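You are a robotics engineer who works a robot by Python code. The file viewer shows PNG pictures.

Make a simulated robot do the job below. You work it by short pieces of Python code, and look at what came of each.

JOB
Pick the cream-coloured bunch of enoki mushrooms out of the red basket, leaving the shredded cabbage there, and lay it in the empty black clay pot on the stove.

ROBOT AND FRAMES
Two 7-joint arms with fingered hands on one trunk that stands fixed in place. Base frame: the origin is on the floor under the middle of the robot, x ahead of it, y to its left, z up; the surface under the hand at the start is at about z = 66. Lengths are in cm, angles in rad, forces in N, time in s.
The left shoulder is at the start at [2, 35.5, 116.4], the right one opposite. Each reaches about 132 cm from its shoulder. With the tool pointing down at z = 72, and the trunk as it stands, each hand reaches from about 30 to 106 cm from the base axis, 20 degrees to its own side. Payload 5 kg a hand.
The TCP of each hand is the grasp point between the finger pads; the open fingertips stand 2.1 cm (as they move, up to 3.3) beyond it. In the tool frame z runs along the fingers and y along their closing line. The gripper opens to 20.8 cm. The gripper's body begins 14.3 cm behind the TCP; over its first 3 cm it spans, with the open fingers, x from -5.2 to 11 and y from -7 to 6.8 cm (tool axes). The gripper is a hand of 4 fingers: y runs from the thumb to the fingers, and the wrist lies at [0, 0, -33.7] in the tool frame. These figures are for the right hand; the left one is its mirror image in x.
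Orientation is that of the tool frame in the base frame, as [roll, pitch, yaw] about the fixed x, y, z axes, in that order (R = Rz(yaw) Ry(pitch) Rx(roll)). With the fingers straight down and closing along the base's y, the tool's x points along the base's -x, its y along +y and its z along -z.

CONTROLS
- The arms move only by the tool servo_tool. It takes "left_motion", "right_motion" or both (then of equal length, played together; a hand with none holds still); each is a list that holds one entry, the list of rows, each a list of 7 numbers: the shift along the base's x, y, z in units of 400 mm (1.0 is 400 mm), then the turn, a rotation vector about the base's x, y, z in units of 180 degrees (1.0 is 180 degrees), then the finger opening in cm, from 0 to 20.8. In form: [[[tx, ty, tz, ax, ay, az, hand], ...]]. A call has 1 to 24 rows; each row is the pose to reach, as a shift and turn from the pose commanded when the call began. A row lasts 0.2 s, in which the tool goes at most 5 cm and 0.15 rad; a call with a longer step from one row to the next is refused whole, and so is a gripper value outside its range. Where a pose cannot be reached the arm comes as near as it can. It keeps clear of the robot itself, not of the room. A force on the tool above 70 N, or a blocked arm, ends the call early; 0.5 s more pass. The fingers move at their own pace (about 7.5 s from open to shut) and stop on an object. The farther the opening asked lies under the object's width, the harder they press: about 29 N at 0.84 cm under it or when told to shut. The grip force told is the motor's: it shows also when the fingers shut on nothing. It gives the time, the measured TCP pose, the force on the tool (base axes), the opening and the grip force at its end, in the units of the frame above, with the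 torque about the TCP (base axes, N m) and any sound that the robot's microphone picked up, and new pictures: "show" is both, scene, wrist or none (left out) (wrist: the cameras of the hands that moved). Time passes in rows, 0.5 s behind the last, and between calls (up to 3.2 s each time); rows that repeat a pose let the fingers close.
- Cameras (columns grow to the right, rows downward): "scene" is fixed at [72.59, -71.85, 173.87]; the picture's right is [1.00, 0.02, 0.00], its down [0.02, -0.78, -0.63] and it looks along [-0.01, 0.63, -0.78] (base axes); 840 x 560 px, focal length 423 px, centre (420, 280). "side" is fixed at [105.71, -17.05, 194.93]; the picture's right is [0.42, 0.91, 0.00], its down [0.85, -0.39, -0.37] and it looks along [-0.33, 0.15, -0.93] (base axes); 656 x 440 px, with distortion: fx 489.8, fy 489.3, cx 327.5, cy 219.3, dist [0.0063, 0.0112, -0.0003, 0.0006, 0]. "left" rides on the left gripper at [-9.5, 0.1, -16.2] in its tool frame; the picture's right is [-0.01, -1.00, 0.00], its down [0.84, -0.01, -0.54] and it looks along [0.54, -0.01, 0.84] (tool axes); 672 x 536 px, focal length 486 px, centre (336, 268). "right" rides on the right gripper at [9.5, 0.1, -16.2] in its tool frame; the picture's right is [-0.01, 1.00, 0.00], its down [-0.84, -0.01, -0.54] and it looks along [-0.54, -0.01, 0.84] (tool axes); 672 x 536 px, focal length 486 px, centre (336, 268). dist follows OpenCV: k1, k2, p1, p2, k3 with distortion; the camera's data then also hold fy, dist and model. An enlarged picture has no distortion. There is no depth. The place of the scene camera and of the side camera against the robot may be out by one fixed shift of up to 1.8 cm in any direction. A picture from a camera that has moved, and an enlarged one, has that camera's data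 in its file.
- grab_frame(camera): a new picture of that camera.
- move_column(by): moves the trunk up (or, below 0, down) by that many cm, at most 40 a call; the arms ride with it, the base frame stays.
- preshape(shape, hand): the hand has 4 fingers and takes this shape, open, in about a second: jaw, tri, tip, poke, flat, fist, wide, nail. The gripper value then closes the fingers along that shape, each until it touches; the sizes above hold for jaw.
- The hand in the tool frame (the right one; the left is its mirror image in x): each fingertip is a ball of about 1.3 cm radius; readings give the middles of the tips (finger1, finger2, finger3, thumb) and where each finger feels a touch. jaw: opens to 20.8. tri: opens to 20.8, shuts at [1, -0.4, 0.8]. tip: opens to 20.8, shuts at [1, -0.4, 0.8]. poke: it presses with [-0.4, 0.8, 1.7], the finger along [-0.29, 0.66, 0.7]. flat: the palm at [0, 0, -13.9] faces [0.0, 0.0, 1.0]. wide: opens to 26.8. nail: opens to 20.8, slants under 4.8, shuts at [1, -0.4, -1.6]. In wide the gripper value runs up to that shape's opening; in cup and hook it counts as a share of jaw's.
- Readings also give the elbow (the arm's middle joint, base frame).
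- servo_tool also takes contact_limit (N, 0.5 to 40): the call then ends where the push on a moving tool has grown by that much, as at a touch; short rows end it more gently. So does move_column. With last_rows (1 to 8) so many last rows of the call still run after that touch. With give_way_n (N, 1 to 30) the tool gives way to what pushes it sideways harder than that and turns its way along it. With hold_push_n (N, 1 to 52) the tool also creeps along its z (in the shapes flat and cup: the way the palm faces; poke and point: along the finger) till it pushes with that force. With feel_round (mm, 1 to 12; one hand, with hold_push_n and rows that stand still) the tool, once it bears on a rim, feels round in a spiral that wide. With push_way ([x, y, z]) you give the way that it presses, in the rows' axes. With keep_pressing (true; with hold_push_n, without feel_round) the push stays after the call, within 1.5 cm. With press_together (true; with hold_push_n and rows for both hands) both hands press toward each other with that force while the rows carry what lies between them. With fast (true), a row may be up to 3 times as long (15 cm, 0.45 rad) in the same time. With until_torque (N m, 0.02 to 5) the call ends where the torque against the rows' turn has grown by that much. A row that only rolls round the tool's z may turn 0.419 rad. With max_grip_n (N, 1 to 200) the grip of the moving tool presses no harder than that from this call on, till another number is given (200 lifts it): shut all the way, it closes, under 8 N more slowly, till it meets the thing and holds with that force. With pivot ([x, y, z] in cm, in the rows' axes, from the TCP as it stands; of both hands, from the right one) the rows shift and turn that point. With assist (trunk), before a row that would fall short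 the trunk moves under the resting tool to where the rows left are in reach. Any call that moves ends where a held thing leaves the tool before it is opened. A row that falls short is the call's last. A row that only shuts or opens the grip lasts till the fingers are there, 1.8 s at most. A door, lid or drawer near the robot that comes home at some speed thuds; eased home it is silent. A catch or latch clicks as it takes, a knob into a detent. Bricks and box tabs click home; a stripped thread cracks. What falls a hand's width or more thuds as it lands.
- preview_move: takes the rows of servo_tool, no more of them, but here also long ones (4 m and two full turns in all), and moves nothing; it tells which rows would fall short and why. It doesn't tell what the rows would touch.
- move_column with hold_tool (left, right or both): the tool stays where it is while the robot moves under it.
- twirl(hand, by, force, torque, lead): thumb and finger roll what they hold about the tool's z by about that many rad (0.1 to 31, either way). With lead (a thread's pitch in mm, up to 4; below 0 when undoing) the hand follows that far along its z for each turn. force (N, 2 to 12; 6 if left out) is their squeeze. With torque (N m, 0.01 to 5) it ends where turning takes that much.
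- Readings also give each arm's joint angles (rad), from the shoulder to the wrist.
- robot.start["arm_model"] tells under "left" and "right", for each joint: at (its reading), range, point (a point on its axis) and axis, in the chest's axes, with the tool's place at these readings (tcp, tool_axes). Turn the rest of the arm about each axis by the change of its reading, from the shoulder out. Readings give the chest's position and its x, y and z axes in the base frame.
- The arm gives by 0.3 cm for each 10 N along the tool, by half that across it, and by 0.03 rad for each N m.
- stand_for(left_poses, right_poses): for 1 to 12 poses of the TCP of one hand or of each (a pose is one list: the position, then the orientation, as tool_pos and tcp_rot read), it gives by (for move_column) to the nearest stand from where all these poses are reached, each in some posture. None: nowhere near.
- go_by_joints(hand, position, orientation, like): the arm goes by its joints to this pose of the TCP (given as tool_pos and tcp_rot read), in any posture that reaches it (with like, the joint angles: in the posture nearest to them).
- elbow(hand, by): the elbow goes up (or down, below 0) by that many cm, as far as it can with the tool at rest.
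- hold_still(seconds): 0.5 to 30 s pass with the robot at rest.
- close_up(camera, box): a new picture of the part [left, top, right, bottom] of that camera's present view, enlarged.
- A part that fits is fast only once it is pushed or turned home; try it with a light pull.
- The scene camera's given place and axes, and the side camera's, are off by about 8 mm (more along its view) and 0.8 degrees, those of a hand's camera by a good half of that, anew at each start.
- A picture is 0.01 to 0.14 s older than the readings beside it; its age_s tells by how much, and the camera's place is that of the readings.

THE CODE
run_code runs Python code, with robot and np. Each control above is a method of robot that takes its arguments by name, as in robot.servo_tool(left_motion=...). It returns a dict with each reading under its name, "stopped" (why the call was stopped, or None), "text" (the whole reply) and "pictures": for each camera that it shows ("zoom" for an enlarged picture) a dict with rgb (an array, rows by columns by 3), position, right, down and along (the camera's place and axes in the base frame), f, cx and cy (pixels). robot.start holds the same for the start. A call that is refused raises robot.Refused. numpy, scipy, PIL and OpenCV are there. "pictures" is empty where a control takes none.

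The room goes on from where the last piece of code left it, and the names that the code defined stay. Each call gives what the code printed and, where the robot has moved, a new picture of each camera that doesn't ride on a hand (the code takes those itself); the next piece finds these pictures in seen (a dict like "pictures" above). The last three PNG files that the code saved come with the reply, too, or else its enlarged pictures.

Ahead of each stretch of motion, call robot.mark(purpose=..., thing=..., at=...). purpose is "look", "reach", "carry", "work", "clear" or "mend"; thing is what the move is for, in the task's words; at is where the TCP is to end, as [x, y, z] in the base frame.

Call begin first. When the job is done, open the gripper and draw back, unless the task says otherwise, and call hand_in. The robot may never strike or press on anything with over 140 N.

Request:
begin()

```text
The code runs in /workdir/runs/start0.
time: 0.0
left_tool_pos: [73.83, 21.25, 128.21]
left_tcp_rot: [3.14, 0.0, 3.022]
left_force: [-0.3, 0.9, -0.9]
left_torque: [0.0, -0.05, 0.0]
left_grip_width: 20.78
left_grip_force: 0.1
left_shape: jaw
left_fingertips: [[-2.91, 11.7, 0.76], [2.94, 11.71, 0.8], [2.82, -11.7, 0.71], [-2.86, -11.73, 0.82]]
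left_joint angles: [2.169, 0.386, -1.63, 1.159, -1.114, 1.936, -0.85]
left_elbow: [42.69, 51.49, 143.73]
right_tool_pos: [66.41, -40.7, 126.98]
right_tcp_rot: [3.141, -0.001, 3.018]
right_force: [-0.7, -0.4, 0.5]
right_torque: [0.01, -0.04, -0.02]
right_grip_width: 20.8
right_grip_force: 0.0
right_shape: jaw
right_fingertips: [[2.93, 11.67, 0.92], [-2.89, 11.6, 0.93], [-2.86, -11.63, 0.98], [2.87, -11.69, 0.82]]
right_joint angles: [2.201, 0.759, -1.611, 1.452, -1.14, 2.004, 2.473]
right_elbow: [34.25, -67.74, 139.45]
trunk travel left (down, up): [-54.2, 7.9]
chest position: [0.04, 0.05, 116.41]
chest axes: [[1.0, 0.0, -0.0019], [0.0, 1.0, 0.0], [0.0019, 0.0, 1.0]]
at 0 s; pictures: scene, side
```

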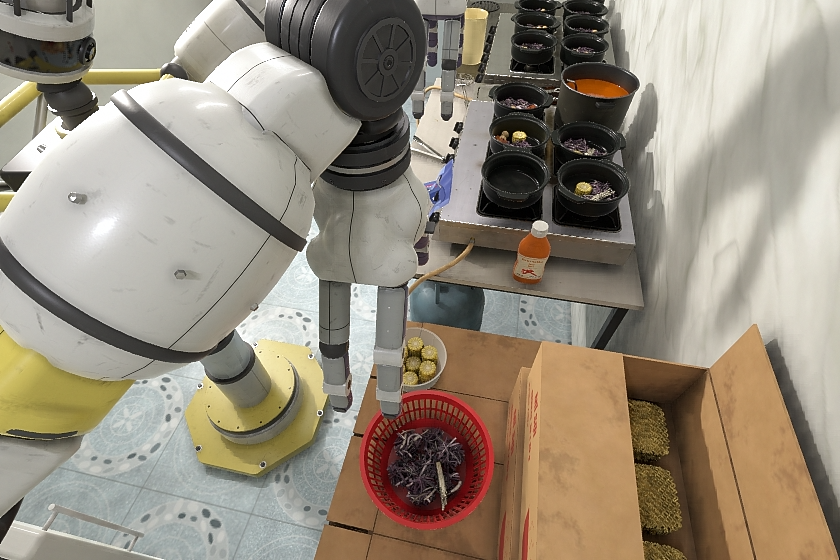

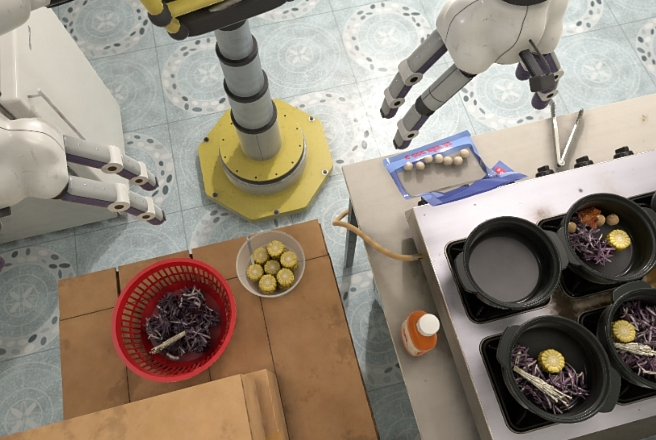

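```python
from PIL import Image
print(robot.start.keys())
for k,v in robot.start['pictures'].items():
    print(k,{a:b for a,b in v.items() if a!='rgb'})
z1=robot.close_up(camera='scene',box=[350,380,510,540])
z2=robot.close_up(camera='side',box=[105,250,245,390])
w=robot.grab_frame(camera='right')
for n,z in (('z1',z1),('z2',z2),('w',w)):
    for k,v in z['pictures'].items():
        print(n,k,v['rgb'].shape,{a:b for a,b in v.items() if a!='rgb'})
        Image.fromarray(v['rgb']).save(n+'.png')
```

```text
dict_keys(['stopped', 'text', 'time', 'left_tool_pos', 'left_tcp_rot', 'left_force', 'left_torque', 'left_grip_width', 'left_grip_force', 'left_shape', 'left_fingertips', 'left_joint angles', 'left_elbow', 'right_tool_pos', 'right_tcp_rot', 'right_force', 'right_torque', 'right_grip_width', 'right_grip_force', 'right_shape', 'right_fingertips', 'right_joint angles', 'right_elbow', 'trunk travel left (down, up)', 'chest position', 'chest axes', 'pictures', 'arm_model'])
scene {'position': array([ 72.59, -71.85, 173.87]), 'right': array([0.9997, 0.0227, 0.    ]), 'down': array([ 0.0177, -0.7764, -0.6301]), 'along': array([-0.0143,  0.6299, -0.7766]), 'f': 423.2, 'cx': 420.0, 'cy': 280.0, 'age_s': 0.116}
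right {'position': array([ 57.02, -39.47, 143.08]), 'right': array([0.1367, 0.9906, 0.0012]), 'down': array([ 0.8347, -0.1158,  0.5384]), 'along': array([ 0.5335, -0.0727, -0.8427]), 'f': 486.4, 'cx': 336.0, 'cy': 268.0, 'age_s': 0.108}
left {'position': array([ 83.16,  20.01, 144.44]), 'right': array([-0.106 , -0.9944,  0.    ]), 'down': array([-0.838 ,  0.0893,  0.5382]), 'along': array([-0.5352,  0.057 , -0.8428]), 'f': 486.4, 'cx': 336.0, 'cy': 268.0, 'age_s': 0.117}
side {'position': array([105.71, -17.05, 194.93]), 'right': array([0.4183, 0.9083, 0.    ]), 'down': array([ 0.8455, -0.3893, -0.3655]), 'along': array([-0.332 ,  0.1529, -0.9308]), 'f': 489.8, 'cx': 327.5, 'cy': 219.3, 'fy': 489.3, 'dist': array([ 0.0063,  0.0112, -0.0003,  0.0006,  0.    ]), 'model': 'radial', 'age_s': 0.139}
z1 zoom (560, 840, 3) {'position': array([ 72.59, -71.85, 173.87]), 'right': array([0.9997, 0.0227, 0.    ]), 'down': array([ 0.0177, -0.7764, -0.6301]), 'along': array([-0.0143,  0.6299, -0.7766]), 'f': 1481.2, 'cx': 385.0, 'cy': -350.0, 'age_s': 0.116}
z2 zoom (444, 656, 3) {'position': array([105.71, -17.05, 194.93]), 'right': array([0.4183, 0.9083, 0.    ]), 'down': array([ 0.8455, -0.3893, -0.3655]), 'along': array([-0.332 ,  0.1529, -0.9308]), 'f': 1552.4, 'cx': 810.8, 'cy': -97.6, 'age_s': 0.139}
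w right (536, 672, 3) {'position': array([ 57.02, -39.47, 143.08]), 'right': array([0.1367, 0.9906, 0.0012]), 'down': array([ 0.8347, -0.1158,  0.5384]), 'along': array([ 0.5335, -0.0727, -0.8427]), 'f': 486.4, 'cx': 336.0, 'cy': 268.0, 'age_s': 0.108}
at 0 s; pictures: z1.png, z2.png, w.png
```

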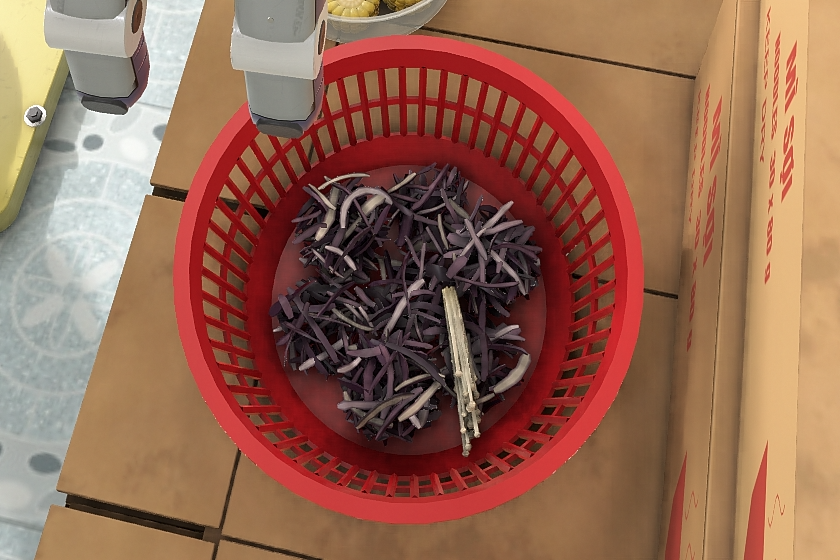

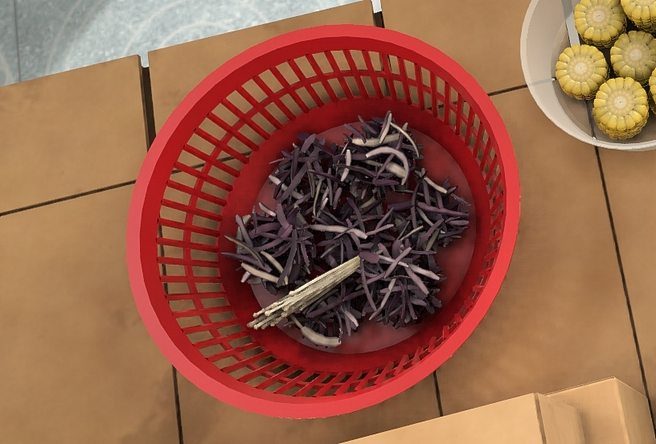

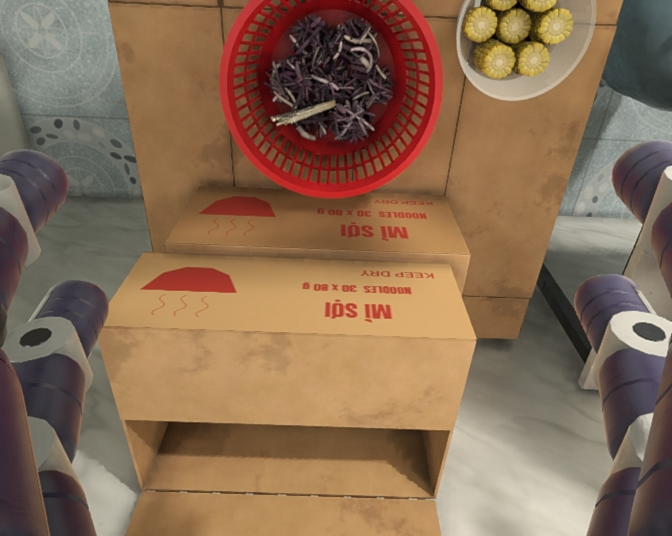

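```python
def pic(z): return list(z['pictures'].values())[0]
def ray(c,u,v):
    d=c['along']+c['right']*(u-c['cx'])/c['f']+c['down']*(v-c['cy'])/c.get('fy',c['f'])
    return np.array(c['position'],float),d/np.linalg.norm(d)
def tri(*obs):
    A=np.zeros((3,3));b=np.zeros(3);R=[]
    for c,u,v in obs:
        o,d=ray(c,u,v);M=np.eye(3)-np.outer(d,d);A+=M;b+=M@o;R.append((o,M))
    p=np.linalg.solve(A,b)
    return p.round(2),[round(float(np.linalg.norm(M@(p-o))),2) for o,M in R]
def onz(c,u,v,z):
    o,d=ray(c,u,v);return (o+d*(z-o[2])/d[2]).round(2)
def proj(c,p):
    q=np.array(p,float)-c['position'];return np.array([c['cx']+c['f']*(q@c['right'])/(q@c['along']),c['cy']+c.get('fy',c['f'])*(q@c['down'])/(q@c['along'])]).round(1)
Z1,Z2,W=pic(z1),pic(z2),pic(w)
S=robot.start['pictures']['scene'];D=robot.start['pictures']['side']
print('root',tri((Z1,449,289),(Z2,358,260),(W,334,104)))
print('head',tri((Z1,467,452),(Z2,251,325),(W,274,121)))
a=pic(robot.close_up(camera='scene',box=[400,445,490,520]))
b=pic(robot.close_up(camera='side',box=[130,310,220,370]))
c=pic(robot.close_up(camera='right',box=[250,60,370,160]))
for n,v in (('a',a),('b',b),('c',c)):
    Image.fromarray(v['rgb']).save(n+'.png')
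```

```text
root (array([ 75.  , -42.18,  70.71]), [1.3, 1.1, 0.21])
head (array([ 76.2 , -51.55,  70.09]), [1.31, 1.21, 0.18])
at 0 s; pictures: a.png, b.png, c.png
```

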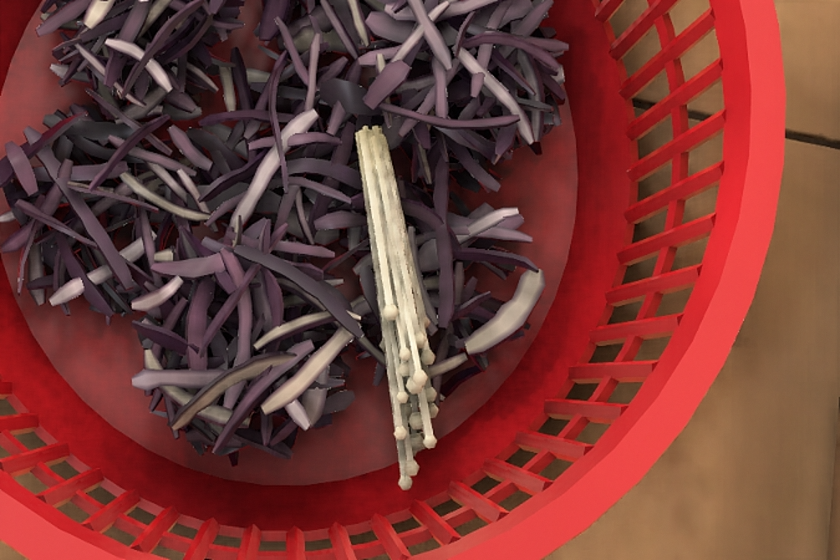

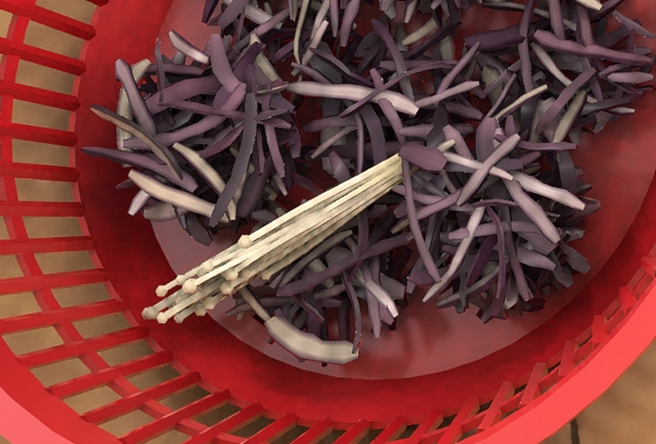

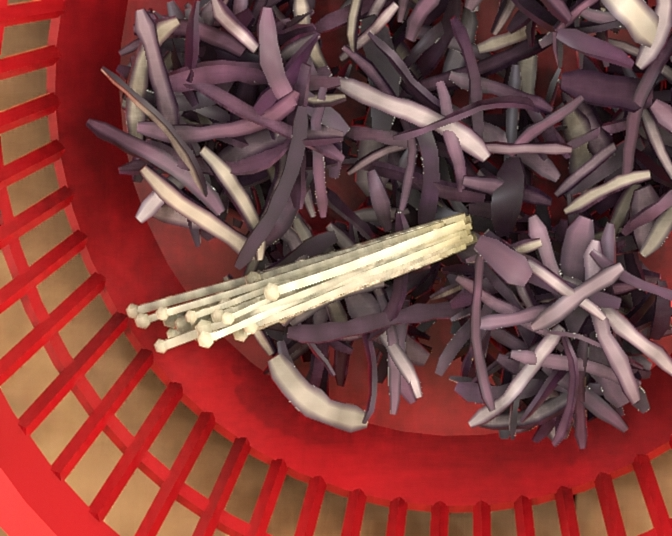

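```python
p1=pic(robot.close_up(camera='scene',box=[460,130,580,230]))
p2=pic(robot.close_up(camera='side',box=[440,200,590,330]))
L=pic(robot.grab_frame(camera='left'))
for n,v in (('p1',p1),('p2',p2),('L',L)):
    Image.fromarray(v['rgb']).save(n+'.png')
print('cap',tri((S,540,227),(D,428,324)))
print('knob',tri((a,390,312),(b,245,241),(c,272,291)), tri((a,390,312),(c,272,291)),tri((b,245,241),(c,272,291)),tri((a,390,312),(b,245,241)))
print('tip',tri((a,405,483),(b,148,313),(c,132,310)))
print('root',tri((a,370,130),(b,402,165),(c,470,228)))
print('carton top corner',tri((S,541,342),(W,476,338)), tri((S,541,342),(W,449,265)))
print('carton low corner',tri((S,522,367),(W,470,255)))
```

```text
cap (array([100.29,   6.65,  99.74]), [0.84, 0.84])
knob (array([ 75.53, -47.54,  71.54]), [1.33, 1.14, 0.21]) (array([ 76.5 , -47.61,  68.38]), [0.43, 0.43]) (array([ 74.88, -47.04,  72.9 ]), [0.3, 0.3]) (array([ 75.68, -47.56,  72.06]), [1.23, 1.23])
tip (array([ 75.98, -51.73,  69.68]), [1.36, 1.16, 0.22])
root (array([ 74.98, -42.06,  70.32]), [1.33, 1.06, 0.29])
carton top corner (array([ 95.34, -28.45, 101.12]), [0.33, 0.33]) (array([ 94.32, -27.34,  93.49]), [4.45, 4.45])
carton low corner (array([ 95.12, -25.15,  84.15]), [0.42, 0.42])
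at 0 s; pictures: p1.png, p2.png, L.png
```

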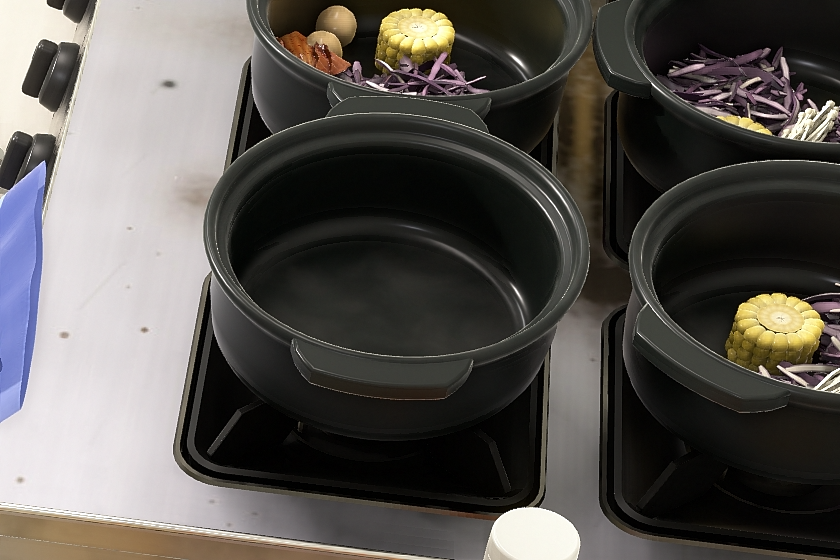

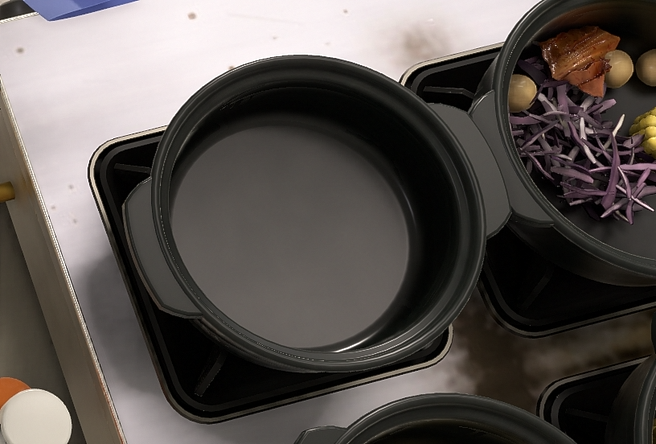

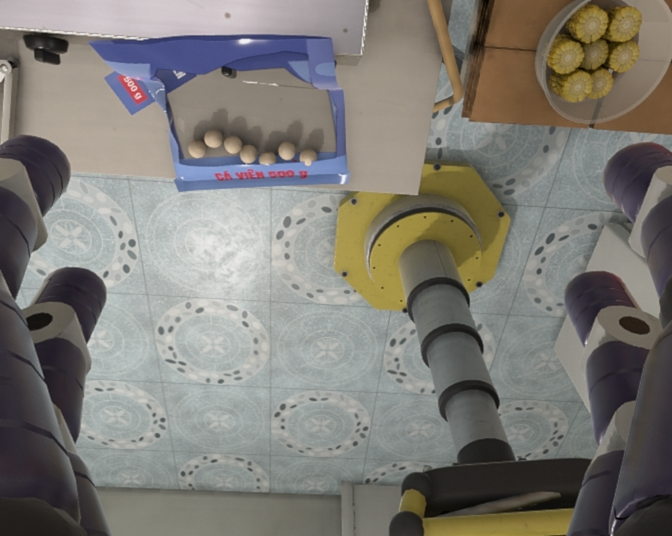

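```python
from scipy.optimize import least_squares
from scipy.spatial.transform import Rotation as Rot
def fitcirc(obs,x0):
    def f(x):
        r=[]
        for c,pts in obs:
            for u,v in pts:
                o,d=ray(c,u,v);p=o+d*(x[2]-o[2])/d[2]
                r.append(np.hypot(*(p[:2]-x[:2]))-x[3])
        return r
    s=least_squares(f,x0);return s.x.round(2),np.abs(s.fun).max().round(2)
potobs=[(p1,[(204,235),(590,250),(400,114),(250,150),(540,165),(235,305),(545,325)]),(p2,[(151,200),(486,225),(305,55),(320,372),(195,96),(420,95),(440,325)])]
print('pot',fitcirc(potobs,[92,28,100,10]))
basobs=[(Z1,[(174,280),(644,280),(410,35),(410,523),(243,110),(575,450)]),(Z2,[(127,250),(520,205),(345,25),(305,418)]),(W,[(220,80),(443,80),(332,197)])]
print('basket',fitcirc(basobs,[72,-42,77,14]))
print('stove spot',tri((p1,168,84),(p2,999,999))if 0 else '')
print('stove spot1',tri((p1,65,335),(p2,192,16)))
print('stove spot2',tri((p1,144,330),(p2,232,66)))
print('stove corner',tri((S,437,222),(D,405,211),(L,361,55)))
print('table corner',tri((D,342,166),(L,419,194)))
print('box corner',tri((D,319,220),(L,464,121)))
print(robot.start['arm_model']['right'])
```

```text
pot (array([ 96.33,  27.37, 101.21,   9.73]), np.float64(1.2))
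basket (array([ 72.48, -42.21,  76.55,  14.75]), np.float64(1.61))
stove spot 
stove spot1 (array([80.57, 31.66, 91.22]), [1.04, 1.04])
stove spot2 (array([84.85, 32.15, 91.27]), [1.09, 1.09])
stove corner (array([74.6 , 17.79, 90.07]), [0.84, 0.8, 0.58])
table corner (array([53.5 , 11.32, 81.  ]), [0.4, 0.4])
box corner (array([58.89,  1.89, 65.83]), [0.04, 0.04])
{'at': [2.20086, 0.75939, -1.61024, 1.45194, -1.13987, 2.00381, 2.47278], 'range': [[-1.15192, 2.96706], [-0.40143, 2.56563], [-2.56563, 2.56563], [0.03491, 2.51327], [-2.86234, 2.86234], [-2.00713, 2.00713], [-3.00197, 3.00197]], 'point': [[2.0, -26.86, 0.0], [2.0, -35.53, 0.0], [10.96, -46.06, 6.53], [34.02, -67.92, 23.16], [45.63, -61.18, 30.92], [66.25, -40.78, 44.4], [66.26, -40.77, 38.9]], 'axis': [[0.0, -1.0, 0.0], [0.5891, 0.0, -0.8081], [0.586, -0.6885, 0.4273], [-0.5667, 0.0286, 0.8234], [0.6445, 0.6379, 0.4215], [-0.703, 0.7111, -0.0013], [0.0024, 0.0005, -1.0]], 'slides': [False, False, False, False, False, False, False], 'tcp': [66.33, -40.76, 10.68], 'tool_axes': [[-0.9925, 0.122, -0.0023], [0.122, 0.9925, 0.0008], [0.0024, 0.0005, -1.0]]}
at 0 s; pictures: none, as the robot has not moved
```

```python
k1=pic(robot.close_up(camera='scene',box=[385,318,475,398]))
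k2=pic(robot.close_up(camera='side',box=[225,215,335,305]))
k3=pic(robot.close_up(camera='right',box=[450,0,620,130]))
k4=pic(robot.close_up(camera='left',box=[500,0,672,135]))
def tile(ims):
    Wd=sum(i.shape[1] for i in ims);H=max(i.shape[0] for i in ims)
    o=np.zeros((H,Wd,3),np.uint8);x=0
    for i in ims:
        o[:i.shape[0],x:x+i.shape[1]]=i;x+=i.shape[1]
    return o
Image.fromarray(k1['rgb']).save('k1.png');Image.fromarray(k2['rgb']).save('k2.png')
Image.fromarray(tile([k3['rgb'],k4['rgb']])).save('k34.png')
```

```text
at 0 s; pictures: k1.png, k2.png, k34.png
```

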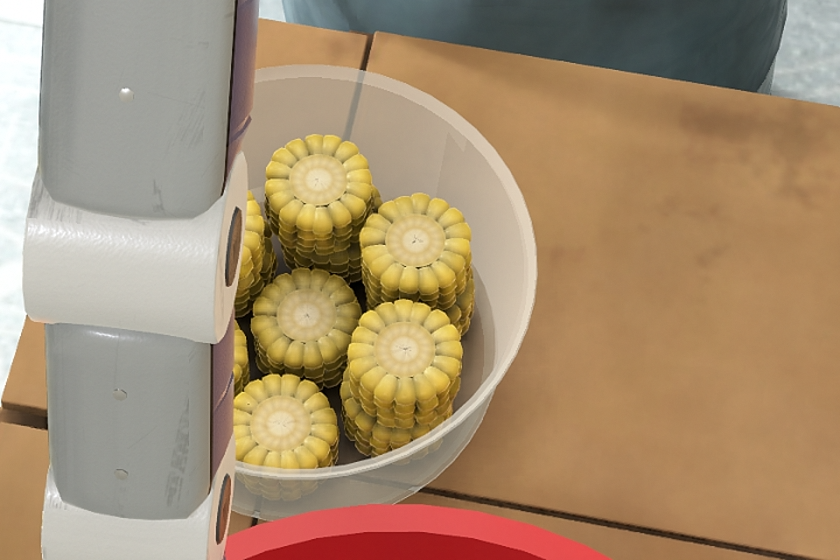

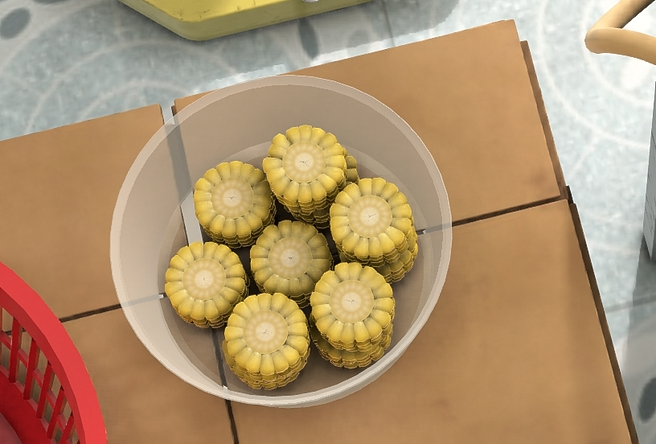

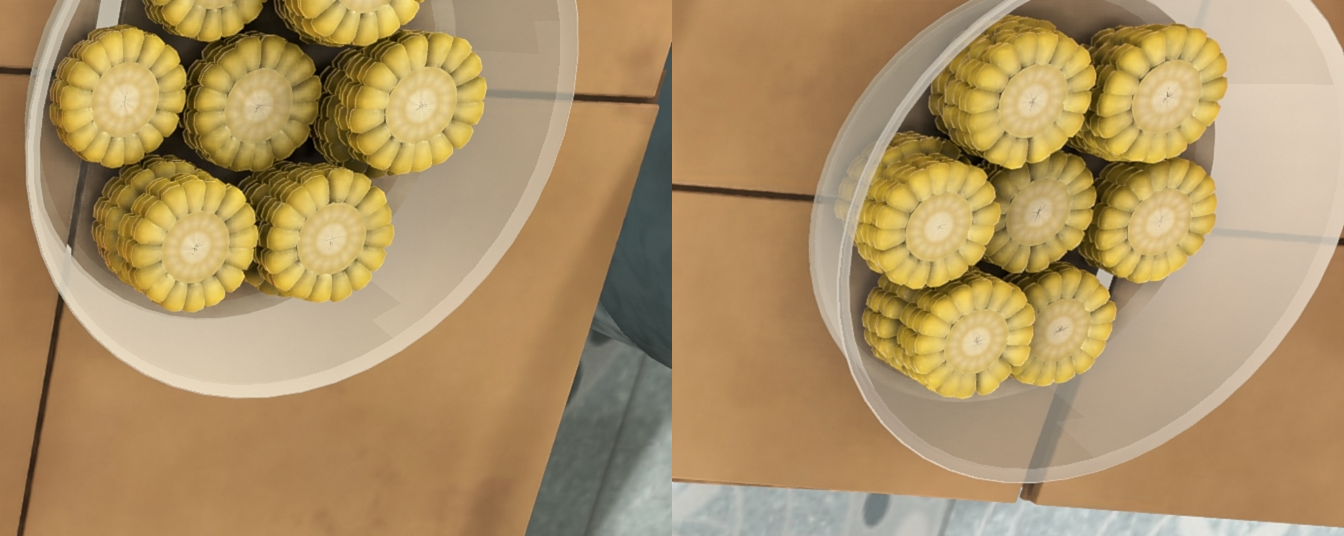

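```python
def cname(c):
    for n in ('scene','side','right','left'):
        if np.linalg.norm(c['position']-robot.start['pictures'][n]['position'])<0.5: return n
    return 'right'
pts={
'ctr':[(k1,307,316),(k2,291,259),(k3,258,106),(k4,367,212)],
'B':[(k1,318,180),(k2,371,216),(k3,421,105),(k4,267,227)],
'C':[(k1,416,240),(k2,352,302),(k3,332,240),(k4,361,102)],
'D':[(k1,405,349),(k2,266,331),(k3,196,247),(k4,496,96)],
'E':[(k1,281,423),(k2,205,279),(k3,126,102),(k4,489,222)],
'knob':[(a,390,312),(b,245,241),(c,272,291)],
'tip':[(a,405,483),(b,148,313),(c,132,310)],
'root':[(a,370,130),(b,402,165),(c,470,228)],
'cart1':[(S,541,342),(W,476,338)],
'cart2':[(S,522,367),(W,470,255)],
'spot1':[(p1,65,335),(p2,192,16)],
'spot2':[(p1,144,330),(p2,232,66)],
'stovec':[(S,437,222),(D,405,211),(L,361,55)],
'tablec':[(D,342,166),(L,419,194)],
'boxc':[(k2,514,19),(L,464,121)],
'cap':[(p1,535,533),(p2,35,424)],
}
names=['scene','side','right','left']
def adj(c,x):
    i=names.index(cname(c));t=x[6*i:6*i+3];R=Rot.from_rotvec(x[6*i+3:6*i+6]).as_matrix()
    d=dict(c);d['position']=c['position']+t
    for k in('right','down','along'):d[k]=R@c[k]
    return d
keys=list(pts)
def res(x):
    r=[]
    for j,k in enumerate(keys):
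        p=x[24+3*j:27+3*j]
        for cc,u,v in pts[k]:
            sig=1.2 if cc['f']<500 else (4 if k in('root','cap') else 2.5)
            dd=adj(cc,x);q=p-dd['position']
            r+= [(dd['cx']+dd['f']*(q@dd['right'])/(q@dd['along'])-u)/sig,(dd['cy']+dd['f']*(q@dd['down'])/(q@dd['along'])-v)/sig]
    for i in range(4):
        st,sr=((1.0,0.009) if i<2 else (0.3,0.005))
        r+=list(x[6*i:6*i+3]/st)+list(x[6*i+3:6*i+6]/sr)
    return np.array(r)
x0=np.concatenate([np.zeros(24)]+[tri(*pts[k])[0] for k in keys])
s=least_squares(res,x0);X=s.x
print(s.cost,X[:24].reshape(4,6).round(3))
for j,k in enumerate(keys):print(k,X[24+3*j:27+3*j].round(2))
print('pot',fitcirc([(adj(c_,X),p) for c_,p in potobs],[92,28,100,10]))
print('basket',fitcirc([(adj(c_,X),p) for c_,p in basobs],[72,-42,77,14]))
```

```text
13.118756162297666 [[-0.391  0.257 -0.742  0.001  0.011 -0.001]
 [ 0.269  0.394 -0.102 -0.006 -0.007 -0.002]
 [-0.172 -0.009  0.186  0.     0.003  0.   ]
 [ 0.183 -0.05  -0.11   0.003 -0.005  0.004]]
ctr [ 68.17 -15.74  68.13]
B [ 68.52 -11.05  70.66]
C [ 72.41 -13.71  70.68]
D [ 72.04 -18.41  70.59]
E [ 67.35 -20.34  68.14]
knob [ 75.28 -47.6   70.35]
tip [ 75.73 -51.83  68.5 ]
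root [ 74.72 -42.06  69.04]
cart1 [ 93.81 -28.97 102.24]
cart2 [ 93.42 -25.82  85.86]
spot1 [80.36 32.75 89.22]
spot2 [84.71 33.29 89.19]
stovec [74.61 18.28 88.42]
tablec [54.13 11.27 79.98]
boxc [59.11  1.62 63.95]
cap [100.36   7.42  98.4 ]
pot (array([96.35, 28.53, 99.31,  9.81]), np.float64(0.63))
basket (array([ 72.  , -42.06,  76.01,  14.8 ]), np.float64(0.19))
at 0 s; pictures: none, as the robot has not moved
```

```python
h1=pic(robot.close_up(camera='side',box=[0,100,200,280]))
h2=pic(robot.close_up(camera='side',box=[360,0,600,160]))
h3=pic(robot.close_up(camera='scene',box=[260,200,480,430]))
for n,v in (('h1',h1),('h2',h2),('h3',h3)):
    Image.fromarray(v['rgb']).save(n+'.png')
def frame(zdir,ydir):
    z=np.array(zdir,float);z/=np.linalg.norm(z);y=np.array(ydir,float);y-=z*(y@z);y/=np.linalg.norm(y)
    return Rot.from_matrix(np.column_stack([np.cross(y,z),y,z]))
def tiltz(az,th):
    az,th=np.radians([az,th]);return np.array([np.sin(th)*np.cos(az),np.sin(th)*np.sin(az),-np.cos(th)])
def hdir(az): return np.array([np.cos(np.radians(az)),np.sin(np.radians(az)),0])
def pose(p,R): return [float(v) for v in list(p)+list(R.as_euler('xyz'))]
for th in (0,20,25,28,30,33,36,40):
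    r=robot.stand_for(right_poses=[pose([96.3,28.5,93.5],frame(tiltz(34,th),hdir(34-90)))])
    l=robot.stand_for(left_poses=[pose([75.2,-46.5,70],frame(tiltz(-48,th),hdir(6)))])
    l2=robot.stand_for(left_poses=[pose([75.2,-46.5,70],frame(tiltz(-84,th),hdir(6)))])
    print(th,'R pot:',r['text'],'| L basket',l['text'],'|',l2['text'])
```

```text
0 R pot: by: None | L basket by: None | by: None
20 R pot: by: None | L basket by: None | by: None
25 R pot: by: None | L basket by: None | by: None
28 R pot: by: None | L basket by: None | by: None
30 R pot: by: None | L basket by: None | by: None
33 R pot: by: None | L basket by: None | by: None
36 R pot: by: None | L basket by: None | by: None
40 R pot: by: 0.0 | L basket by: None | by: None
at 0 s; pictures: scene, side, h1.png, h2.png, h3.png
```

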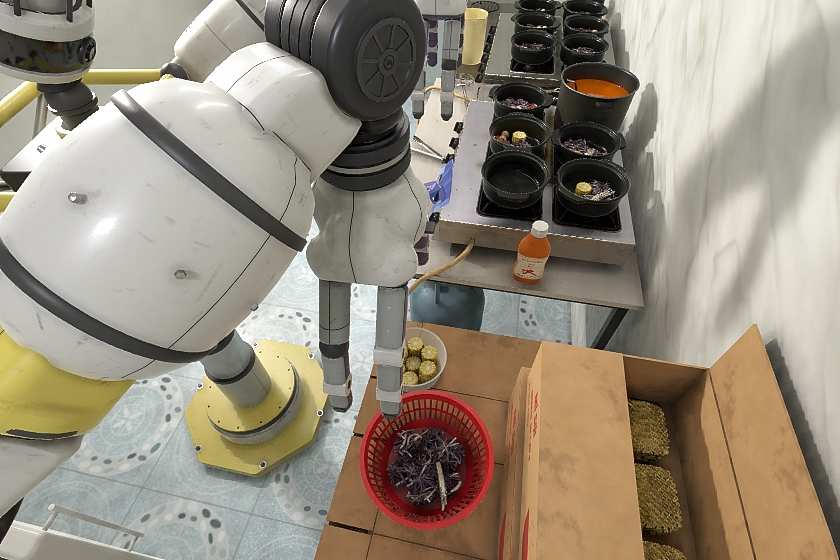

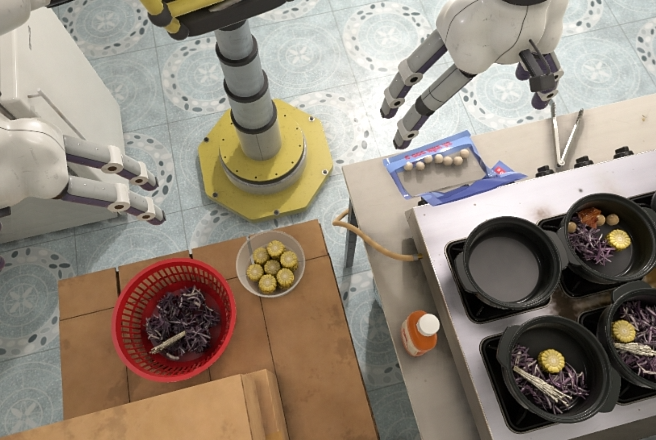

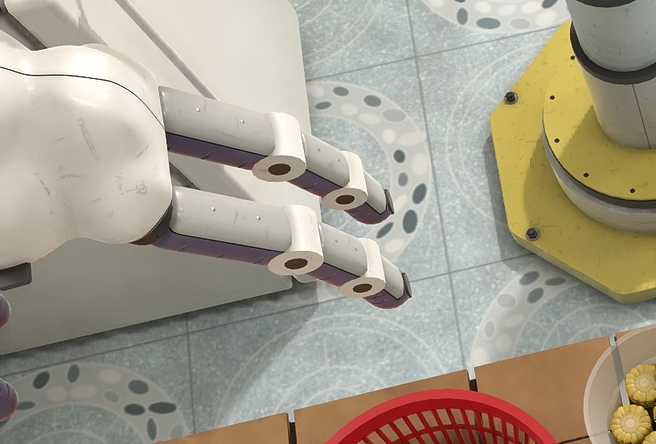

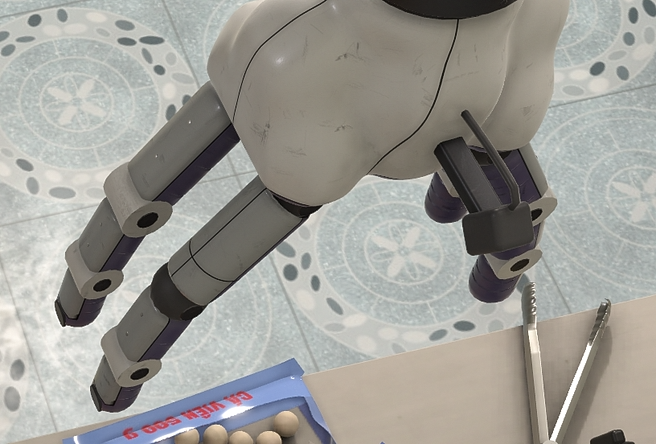

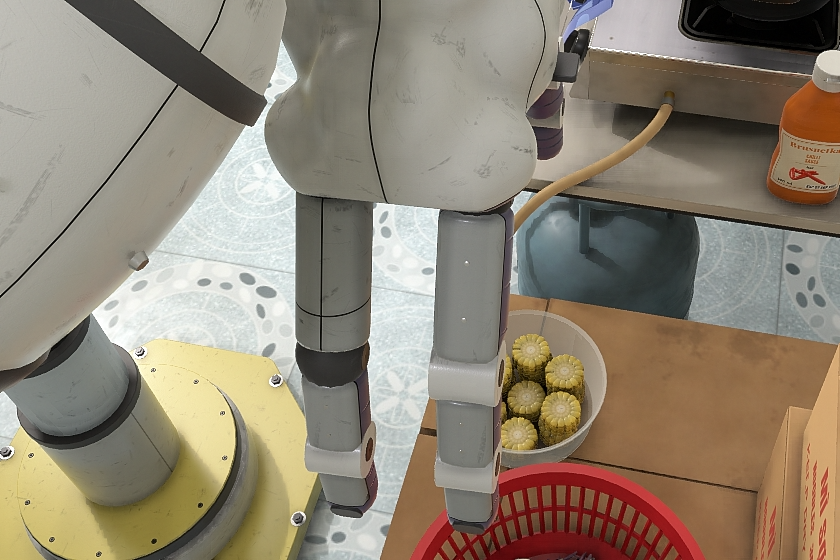

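```python
st=robot.start
cur={h:(np.array(st[h+'_tool_pos'],float),Rot.from_euler('xyz',st[h+'_tcp_rot'])) for h in('left','right')}
def rows_from(p0,R0,poses):
    return [[float(v) for v in list((np.array(p)-p0)/40)+list((R*R0.inv()).as_rotvec()/np.pi)+[g]] for p,R,g in poses]
p0,R0=cur['right']
for th in (25,28,30,32,34,36,38,40):
  for yaz in (124,):
    R=frame(tiltz(34,th),hdir(yaz))
    lp,lR=cur['left']
    r=robot.preview_move(right_motion=[rows_from(p0,R0,[([80,-15,115],R,2),([96.3,28.5,106],R,2),([96.3,28.5,93.5],R,2)])],left_motion=[rows_from(lp,lR,[(lp+[-10,45,0],lR,20.8)]*3)])
    print(th,yaz,r['text'])
for x in (88,90,92,94,96.3):
    print(x,robot.stand_for(left_poses=[pose([x,28.5,93.5],frame(tiltz(0,0),hdir(90)))])['text'])
lp,lR=cur['left']
for x in (94,96.3,98,100):
    print(x,robot.preview_move(left_motion=[rows_from(lp,lR,[([x,28.5,106],lR,2),([x,28.5,93.5],lR,2)])])['text'])
print(robot.start['arm_model']['left'])
```

```text
25 124 right hand would fall short: row 2, 3 (row 2: the arm would meet the robot's body; short by 7.8 cm and 0.0 rad; no clear posture reaches the last pose from here; it does with the tool turned by [0.297, -0.436, 0.0] rad about the base axes; with assist the robot looks for a place from which the rows are in reach)
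left fingertips at the last pose, as now bent (base frame): [[68.0, 77.5, 127.4], [62.3, 78.2, 127.4], [59.5, 54.9, 127.4], [65.2, 54.2, 127.4]]
right fingertips at the last pose, as now bent (base frame): [[87.9, 36.8, 91.5], [92.3, 39.7, 93.9], [105.3, 20.5, 93.9], [100.9, 17.5, 91.6]]
28 124 right hand would fall short: row 2, 3 (row 2: the arm would meet the robot's body; short by 5.6 cm and 0.0 rad; no clear posture reaches the last pose from here; it does with the tool turned by [0.14, -0.209, 0.0] rad about the base axes; with assist the robot looks for a place from which the rows are in reach)
left fingertips at the last pose, as now bent (base frame): [[68.0, 77.5, 127.4], [62.3, 78.2, 127.4], [59.5, 54.9, 127.4], [65.2, 54.2, 127.4]]
right fingertips at the last pose, as now bent (base frame): [[88.0, 36.9, 91.3], [92.3, 39.7, 94.1], [105.3, 20.5, 94.1], [101.0, 17.5, 91.4]]
30 124 right hand would fall short: row 2, 3 (row 2: the arm would meet the robot's body; short by 4.4 cm and 0.0 rad; no clear posture reaches the last pose from here; it does with the tool turned by [0.14, -0.209, 0.0] rad about the base axes; with assist the robot looks for a place from which the rows are in reach)
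left fingertips at the last pose, as now bent (base frame): [[68.0, 77.5, 127.4], [62.3, 78.2, 127.4], [59.5, 54.9, 127.4], [65.2, 54.2, 127.4]]
right fingertips at the last pose, as now bent (base frame): [[88.1, 36.9, 91.3], [92.2, 39.7, 94.2], [105.2, 20.5, 94.2], [101.1, 17.6, 91.4]]
32 124 right hand would fall short: row 2, 3 (row 2: the arm would meet the robot's body; short by 3.1 cm and 0.0 rad; no clear posture reaches the last pose from here; it does with the tool turned by [0.14, -0.209, 0.0] rad about the base axes; with assist the robot looks for a place from which the rows are in reach)
left fingertips at the last pose, as now bent (base frame): [[68.0, 77.5, 127.4], [62.3, 78.2, 127.4], [59.5, 54.9, 127.4], [65.2, 54.2, 127.4]]
right fingertips at the last pose, as now bent (base frame): [[88.1, 36.9, 91.2], [92.2, 39.7, 94.3], [105.2, 20.5, 94.3], [101.2, 17.6, 91.3]]
34 124 right hand would fall short: row 2, 3 (row 2: the arm would meet the robot's body; short by 1.8 cm and 0.0 rad; no clear posture reaches the last pose from here; it does with the tool turned by [0.227, -0.07, 0.105] rad about the base axes; with assist the robot looks for a place from which the rows are in reach)
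left fingertips at the last pose, as now bent (base frame): [[68.0, 77.5, 127.4], [62.3, 78.2, 127.4], [59.5, 54.9, 127.4], [65.2, 54.2, 127.4]]
right fingertips at the last pose, as now bent (base frame): [[88.2, 37.0, 91.1], [92.2, 39.7, 94.4], [105.2, 20.5, 94.4], [101.2, 17.7, 91.2]]
36 124 right hand would fall short: row 2 (row 2: the arm would meet the robot's body; short by 0.6 cm and 0.0 rad; another posture of the arm reaches the last pose; with assist the robot looks for a place from which the rows are in reach)
left fingertips at the last pose, as now bent (base frame): [[68.0, 77.5, 127.4], [62.3, 78.2, 127.4], [59.5, 54.9, 127.4], [65.2, 54.2, 127.4]]
right fingertips at the last pose, as now bent (base frame): [[88.3, 37.0, 91.1], [92.2, 39.7, 94.5], [105.2, 20.4, 94.5], [101.3, 17.7, 91.2]]
38 124 every row is in reach
left fingertips at the last pose, as now bent (base frame): [[68.0, 77.5, 127.4], [62.3, 78.2, 127.4], [59.5, 54.9, 127.4], [65.2, 54.2, 127.4]]
right fingertips at the last pose, as now bent (base frame): [[88.4, 37.1, 91.0], [92.1, 39.6, 94.6], [105.1, 20.4, 94.6], [101.4, 17.7, 91.1]]
40 124 every row is in reach
left fingertips at the last pose, as now bent (base frame): [[68.0, 77.5, 127.4], [62.3, 78.2, 127.4], [59.5, 54.9, 127.4], [65.2, 54.2, 127.4]]
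right fingertips at the last pose, as now bent (base frame): [[88.4, 37.1, 90.9], [92.1, 39.6, 94.7], [105.1, 20.4, 94.7], [101.4, 17.8, 91.0]]
88 by: 0.0
90 by: 0.0
92 by: 0.0
94 by: 0.0
96.3 by: None
94 every row is in reach
left fingertips at the last pose, as now bent (base frame): [[98.2, 39.7, 92.7], [92.4, 40.4, 92.7], [89.6, 17.2, 92.7], [95.4, 16.5, 92.7]]
96.3 every row is in reach
left fingertips at the last pose, as now bent (base frame): [[100.5, 39.7, 92.7], [94.7, 40.4, 92.7], [91.9, 17.2, 92.7], [97.7, 16.5, 92.7]]
98 left hand would fall short: row 1 (row 1: the arm is stretched; short by 1.1 cm and 0.0 rad; another posture of the arm reaches the last pose; with assist the robot looks for a place from which the rows are in reach)
left fingertips at the last pose, as now bent (base frame): [[102.2, 39.7, 92.7], [96.4, 40.4, 92.7], [93.6, 17.2, 92.7], [99.4, 16.5, 92.7]]
100 left hand would fall short: row 1, 2 (row 1: joint 4 at its end (1 is at the shoulder); short by 4.4 cm and 0.0 rad; the last pose is in reach with the trunk moved by 5.0 cm; with assist the robot looks for a place from which the rows are in reach)
left fingertips at the last pose, as now bent (base frame): [[104.2, 39.7, 92.7], [98.4, 40.4, 92.7], [95.6, 17.2, 92.7], [101.4, 16.5, 92.7]]
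{'at': [2.17014, 0.38642, -1.63014, 1.1582, -1.11352, 1.93627, -0.84998], 'range': [[-1.15192, 2.96706], [-0.40143, 2.56563], [-2.56563, 2.56563], [0.03491, 2.51327], [-2.86234, 2.86234], [-2.00713, 2.00713], [-3.00197, 3.00197]], 'point': [[2.0, 26.86, 0.0], [2.0, 35.53, 0.0], [13.7, 41.29, 7.99], [42.26, 51.3, 27.23], [53.71, 43.48, 34.17], [73.6, 21.22, 45.66], [73.62, 21.21, 40.16]], 'axis': [[0.0, -1.0, 0.0], [-0.5641, 0.0, 0.8257], [-0.7649, -0.3768, -0.5225], [0.5446, 0.0549, -0.8369], [-0.6218, 0.696, -0.359], [0.7454, 0.6666, 0.0013], [-0.0022, 0.0005, 1.0]], 'slides': [False, False, False, False, False, False, False], 'tcp': [73.68, 21.2, 11.94], 'tool_axes': [[-0.9928, 0.1201, -0.0022], [0.1201, 0.9928, -0.0002], [0.0022, -0.0005, -1.0]]}
at 0 s; pictures: scene, side
```

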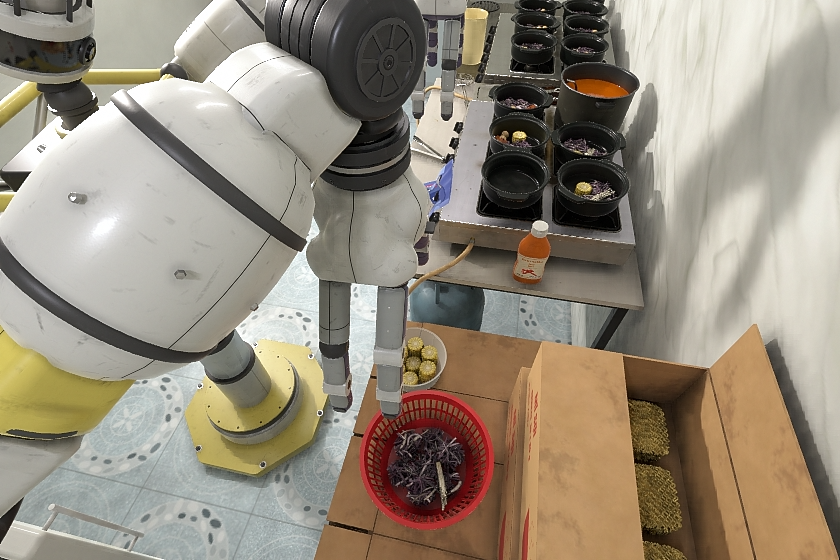

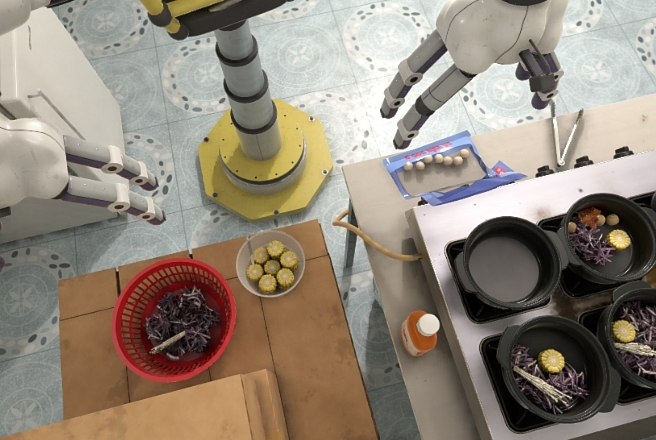

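```python
import re
def short(t): return t.split('\n')[0][:170]
for az in (40,50,60,70):
  for th in (30,32,34,36,38):
    R=frame(tiltz(az,th),hdir(az+90))
    r=robot.preview_move(right_motion=[rows_from(p0,R0,[([80,-15,110],R,2),([96.3,28.5,93.5],R,2)])],left_motion=[rows_from(lp,lR,[(lp+[-10,45,0],lR,20.8)]*2)])
    print('R',az,th,short(r['text']))
for az in (-55,-65,-75,-84):
  for th in (30,35,40,45,50):
    R=frame(tiltz(az,th),hdir(6))
    r=robot.preview_move(left_motion=[rows_from(lp,lR,[([75,-15,100],R,2),([75.2,-46.5,70],R,2)])],right_motion=[rows_from(p0,R0,[(p0+[-20,-45,0],R0,20.8)]*2)])
    print('L',az,th,short(r['text']))
```

```text
R 40 30 right hand would fall short: row 2 (row 2: the arm would meet the robot's body; short by 2.3 cm and 0.0 rad; no clear posture reaches the last pose from here; it does wit
R 40 32 right hand would fall short: row 2 (row 2: the arm would meet the robot's body; short by 0.9 cm and 0.0 rad; no clear posture reaches the last pose from here; it does wit
R 40 34 every row is in reach
R 40 36 every row is in reach
R 40 38 every row is in reach
R 50 30 right hand would fall short: row 2 (row 2: the arm would meet the robot's body; short by 2.3 cm and 0.0 rad; no clear posture reaches the last pose from here; it does wit
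R 50 32 right hand would fall short: row 2 (row 2: the arm would meet the robot's body; short by 0.9 cm and 0.0 rad; no clear posture reaches the last pose from here; it does wit
R 50 34 every row is in reach
R 50 36 every row is in reach
R 50 38 every row is in reach
R 60 30 right hand would fall short: row 2 (row 2: the arm would meet the robot's body; short by 3.2 cm and 0.0 rad; no clear posture reaches the last pose from here; it does wit
R 60 32 right hand would fall short: row 2 (row 2: the arm would meet the robot's body; short by 1.8 cm and 0.0 rad; no clear posture reaches the last pose from here; it does wit
R 60 34 right hand would fall short: row 2 (row 2: the arm would meet the robot's body; short by 0.6 cm and 0.0 rad; no clear posture reaches the last pose from here; it does wit
R 60 36 every row is in reach
R 60 38 every row is in reach
R 70 30 right hand would fall short: row 2 (row 2: the arm would meet the robot's body; short by 5.2 cm and 0.0 rad; no clear posture reaches the last pose from here; it does wit
R 70 32 right hand would fall short: row 2 (row 2: the arm would meet the robot's body; short by 4.0 cm and 0.0 rad; no clear posture reaches the last pose from here; it does wit
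R 70 34 right hand would fall short: row 2 (row 2: the arm would meet the robot's body; short by 2.7 cm and 0.0 rad; no clear posture reaches the last pose from here; it does wit
R 70 36 right hand would fall short: row 2 (row 2: the arm would meet the robot's body; short by 1.7 cm and 0.0 rad; no clear posture reaches the last pose from here; it does wit
R 70 38 right hand would fall short: row 2 (row 2: the arm would meet the robot's body; short by 0.6 cm and 0.0 rad; no clear posture reaches the last pose from here; it does wit
L -55 30 left hand would fall short: row 2 (row 2: the arm would meet the robot's body; short by 10.0 cm and 0.0 rad; no clear posture reaches the last pose from here; it does wit
L -55 35 left hand would fall short: row 2 (row 2: the arm would meet the robot's body; short by 6.9 cm and 0.0 rad; no clear posture reaches the last pose from here; it does with
L -55 40 left hand would fall short: row 2 (row 2: the arm would meet the robot's body; short by 4.3 cm and 0.0 rad; another posture of the arm reaches the last pose; with assist 
L -55 45 right hand would fall short: row 1, 2 (row 1: joint 1, 6 at its end (1 is at the shoulder); short by 11.2 cm and 0.0 rad; another posture of the arm reaches the last pose
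L -55 50 right hand would fall short: row 1, 2 (row 1: joint 1, 6 at its end (1 is at the shoulder); short by 11.2 cm and 0.0 rad; another posture of the arm reaches the last pose
L -65 30 left hand would fall short: row 2 (row 2: the arm would meet the robot's body; short by 9.1 cm and 0.0 rad; no clear posture reaches the last pose from here; it does with
L -65 35 left hand would fall short: row 2 (row 2: the arm would meet the robot's body; short by 5.9 cm and 0.0 rad; no clear posture reaches the last pose from here; it does with
L -65 40 left hand would fall short: row 2 (row 2: the arm would meet the robot's body; short by 2.8 cm and 0.0 rad; another posture of the arm reaches the last pose; with assist 
L -65 45 right hand would fall short: row 1, 2 (row 1: joint 1, 6 at its end (1 is at the shoulder); short by 11.2 cm and 0.0 rad; another posture of the arm reaches the last pose
L -65 50 right hand would fall short: row 1, 2 (row 1: joint 1, 6 at its end (1 is at the shoulder); short by 11.2 cm and 0.0 rad; another posture of the arm reaches the last pose
L -75 30 left hand would fall short: row 2 (row 2: the arm would meet the robot's body; short by 9.2 cm and 0.0 rad; no clear posture reaches the last pose from here; it does with
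L -75 35 left hand would fall short: row 2 (row 2: the arm would meet the robot's body; short by 6.0 cm and 0.0 rad; no clear posture reaches the last pose from here; it does with
L -75 40 left hand would fall short: row 2 (row 2: the arm would meet the robot's body; short by 2.4 cm and 0.0 rad; another posture of the arm reaches the last pose; with assist 
L -75 45 right hand would fall short: row 1, 2 (row 1: joint 1, 6 at its end (1 is at the shoulder); short by 11.2 cm and 0.0 rad; another posture of the arm reaches the last pose
L -75 50 right hand would fall short: row 1, 2 (row 1: joint 1, 6 at its end (1 is at the shoulder); short by 11.3 cm and 0.0 rad; another posture of the arm reaches the last pose
L -84 30 left hand would fall short: row 2 (row 2: the arm would meet the robot's body; short by 10.6 cm and 0.0 rad; no clear posture reaches the last pose from here; it does wit
L -84 35 left hand would fall short: row 2 (row 2: the arm would meet the robot's body; short by 7.2 cm and 0.0 rad; no clear posture reaches the last pose from here; it does with
L -84 40 left hand would fall short: row 2 (row 2: the arm would meet the robot's body; short by 4.0 cm and 0.0 rad; no clear posture reaches the last pose from here; it does with
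L -84 45 right hand would fall short: row 1, 2 (row 1: joint 1, 6 at its end (1 is at the shoulder); short by 11.3 cm and 0.0 rad; another posture of the arm reaches the last pose
L -84 50 right hand would fall short: row 1, 2 (row 1: joint 1, 6 at its end (1 is at the shoulder); short by 11.3 cm and 0.0 rad; another posture of the arm reaches the last pose
at 0 s; pictures: scene, side
```

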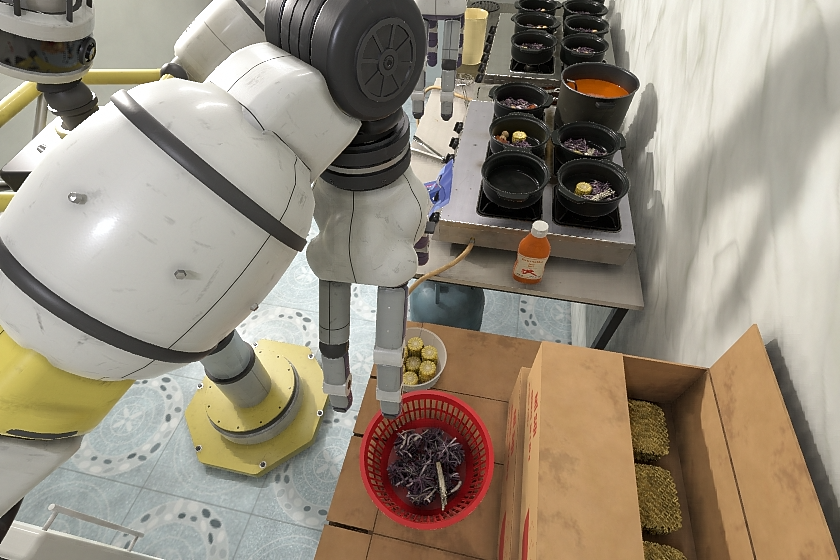

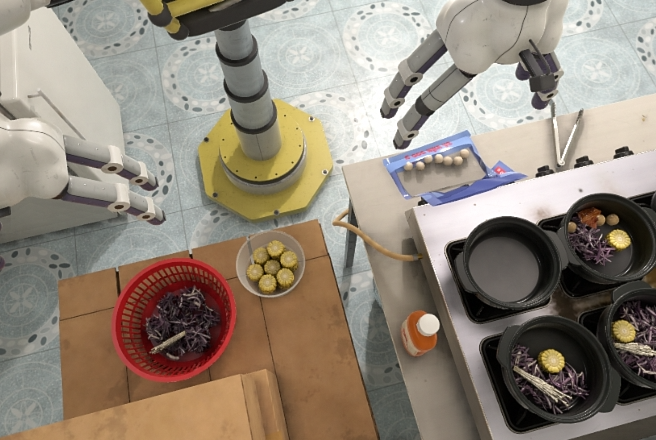

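```python
def tool_plane(c,u,v,hand_pose,xv):
    p,R=hand_pose;o,d=ray(c,u,v);o=R.inv().apply(o-p);d=R.inv().apply(d);return (o+d*(xv-o[0])/d[0]).round(2)
H1=adj(h1,X);H2=adj(h2,X)
for uv,xv in (((279,168),1.3),((344,199),1.3),((374,207),2.9),((165,118),2.9),((296,263),-4.5),((361,288),-4.5),((390,290),-2.9),((172,218),-2.9),((143,240),-4.5)):
    print(uv,tool_plane(H1,*uv,cur['right'],xv))
print(tool_plane(W,33,337,cur['right'],4.5),tool_plane(W,648,332,cur['right'],4.5))
q1=pic(robot.close_up(camera='scene',box=[475,140,555,215]))
q2=pic(robot.close_up(camera='side',box=[452,208,572,316]))
from PIL import ImageDraw
def overlay(c,circs,name,gam=0.55):
    im=Image.fromarray((255*(c['rgb']/255.)**gam).astype(np.uint8));d=ImageDraw.Draw(im);cc=adj(c,X)
    for (x,y,z,r),col in circs:
        for t in np.linspace(0,2*np.pi,60):
            u,v=proj(cc,[x+r*np.cos(t),y+r*np.sin(t),z]);d.ellipse([u-1,v-1,u+1,v+1],fill=col)
    im.save(name)
cs=[((96.35,28.53,99.3,9.8),'red'),((96.35,28.53,98.7,8.5),'yellow'),((96.35,28.53,92.3,7.3),'cyan')]
overlay(q1,cs,'q1.png');overlay(q2,cs,'q2.png')
```

```text
(279, 168) [ 1.3  10.09 -8.55]
(344, 199) [ 1.3  11.82 -3.48]
(374, 207) [ 2.9  12.3   1.21]
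(165, 118) [  2.9    6.48 -13.37]
(296, 263) [-4.5  10.01 -8.35]
(361, 288) [-4.5  11.72 -3.29]
(390, 290) [-2.9  12.18  1.34]
(172, 218) [ -2.9    6.13 -13.39]
(143, 240) [ -4.5    5.24 -14.8 ]
[  4.5   -4.77 -10.22] [  4.5    4.86 -10.26]
at 0 s; pictures: q1.png, q2.png
```

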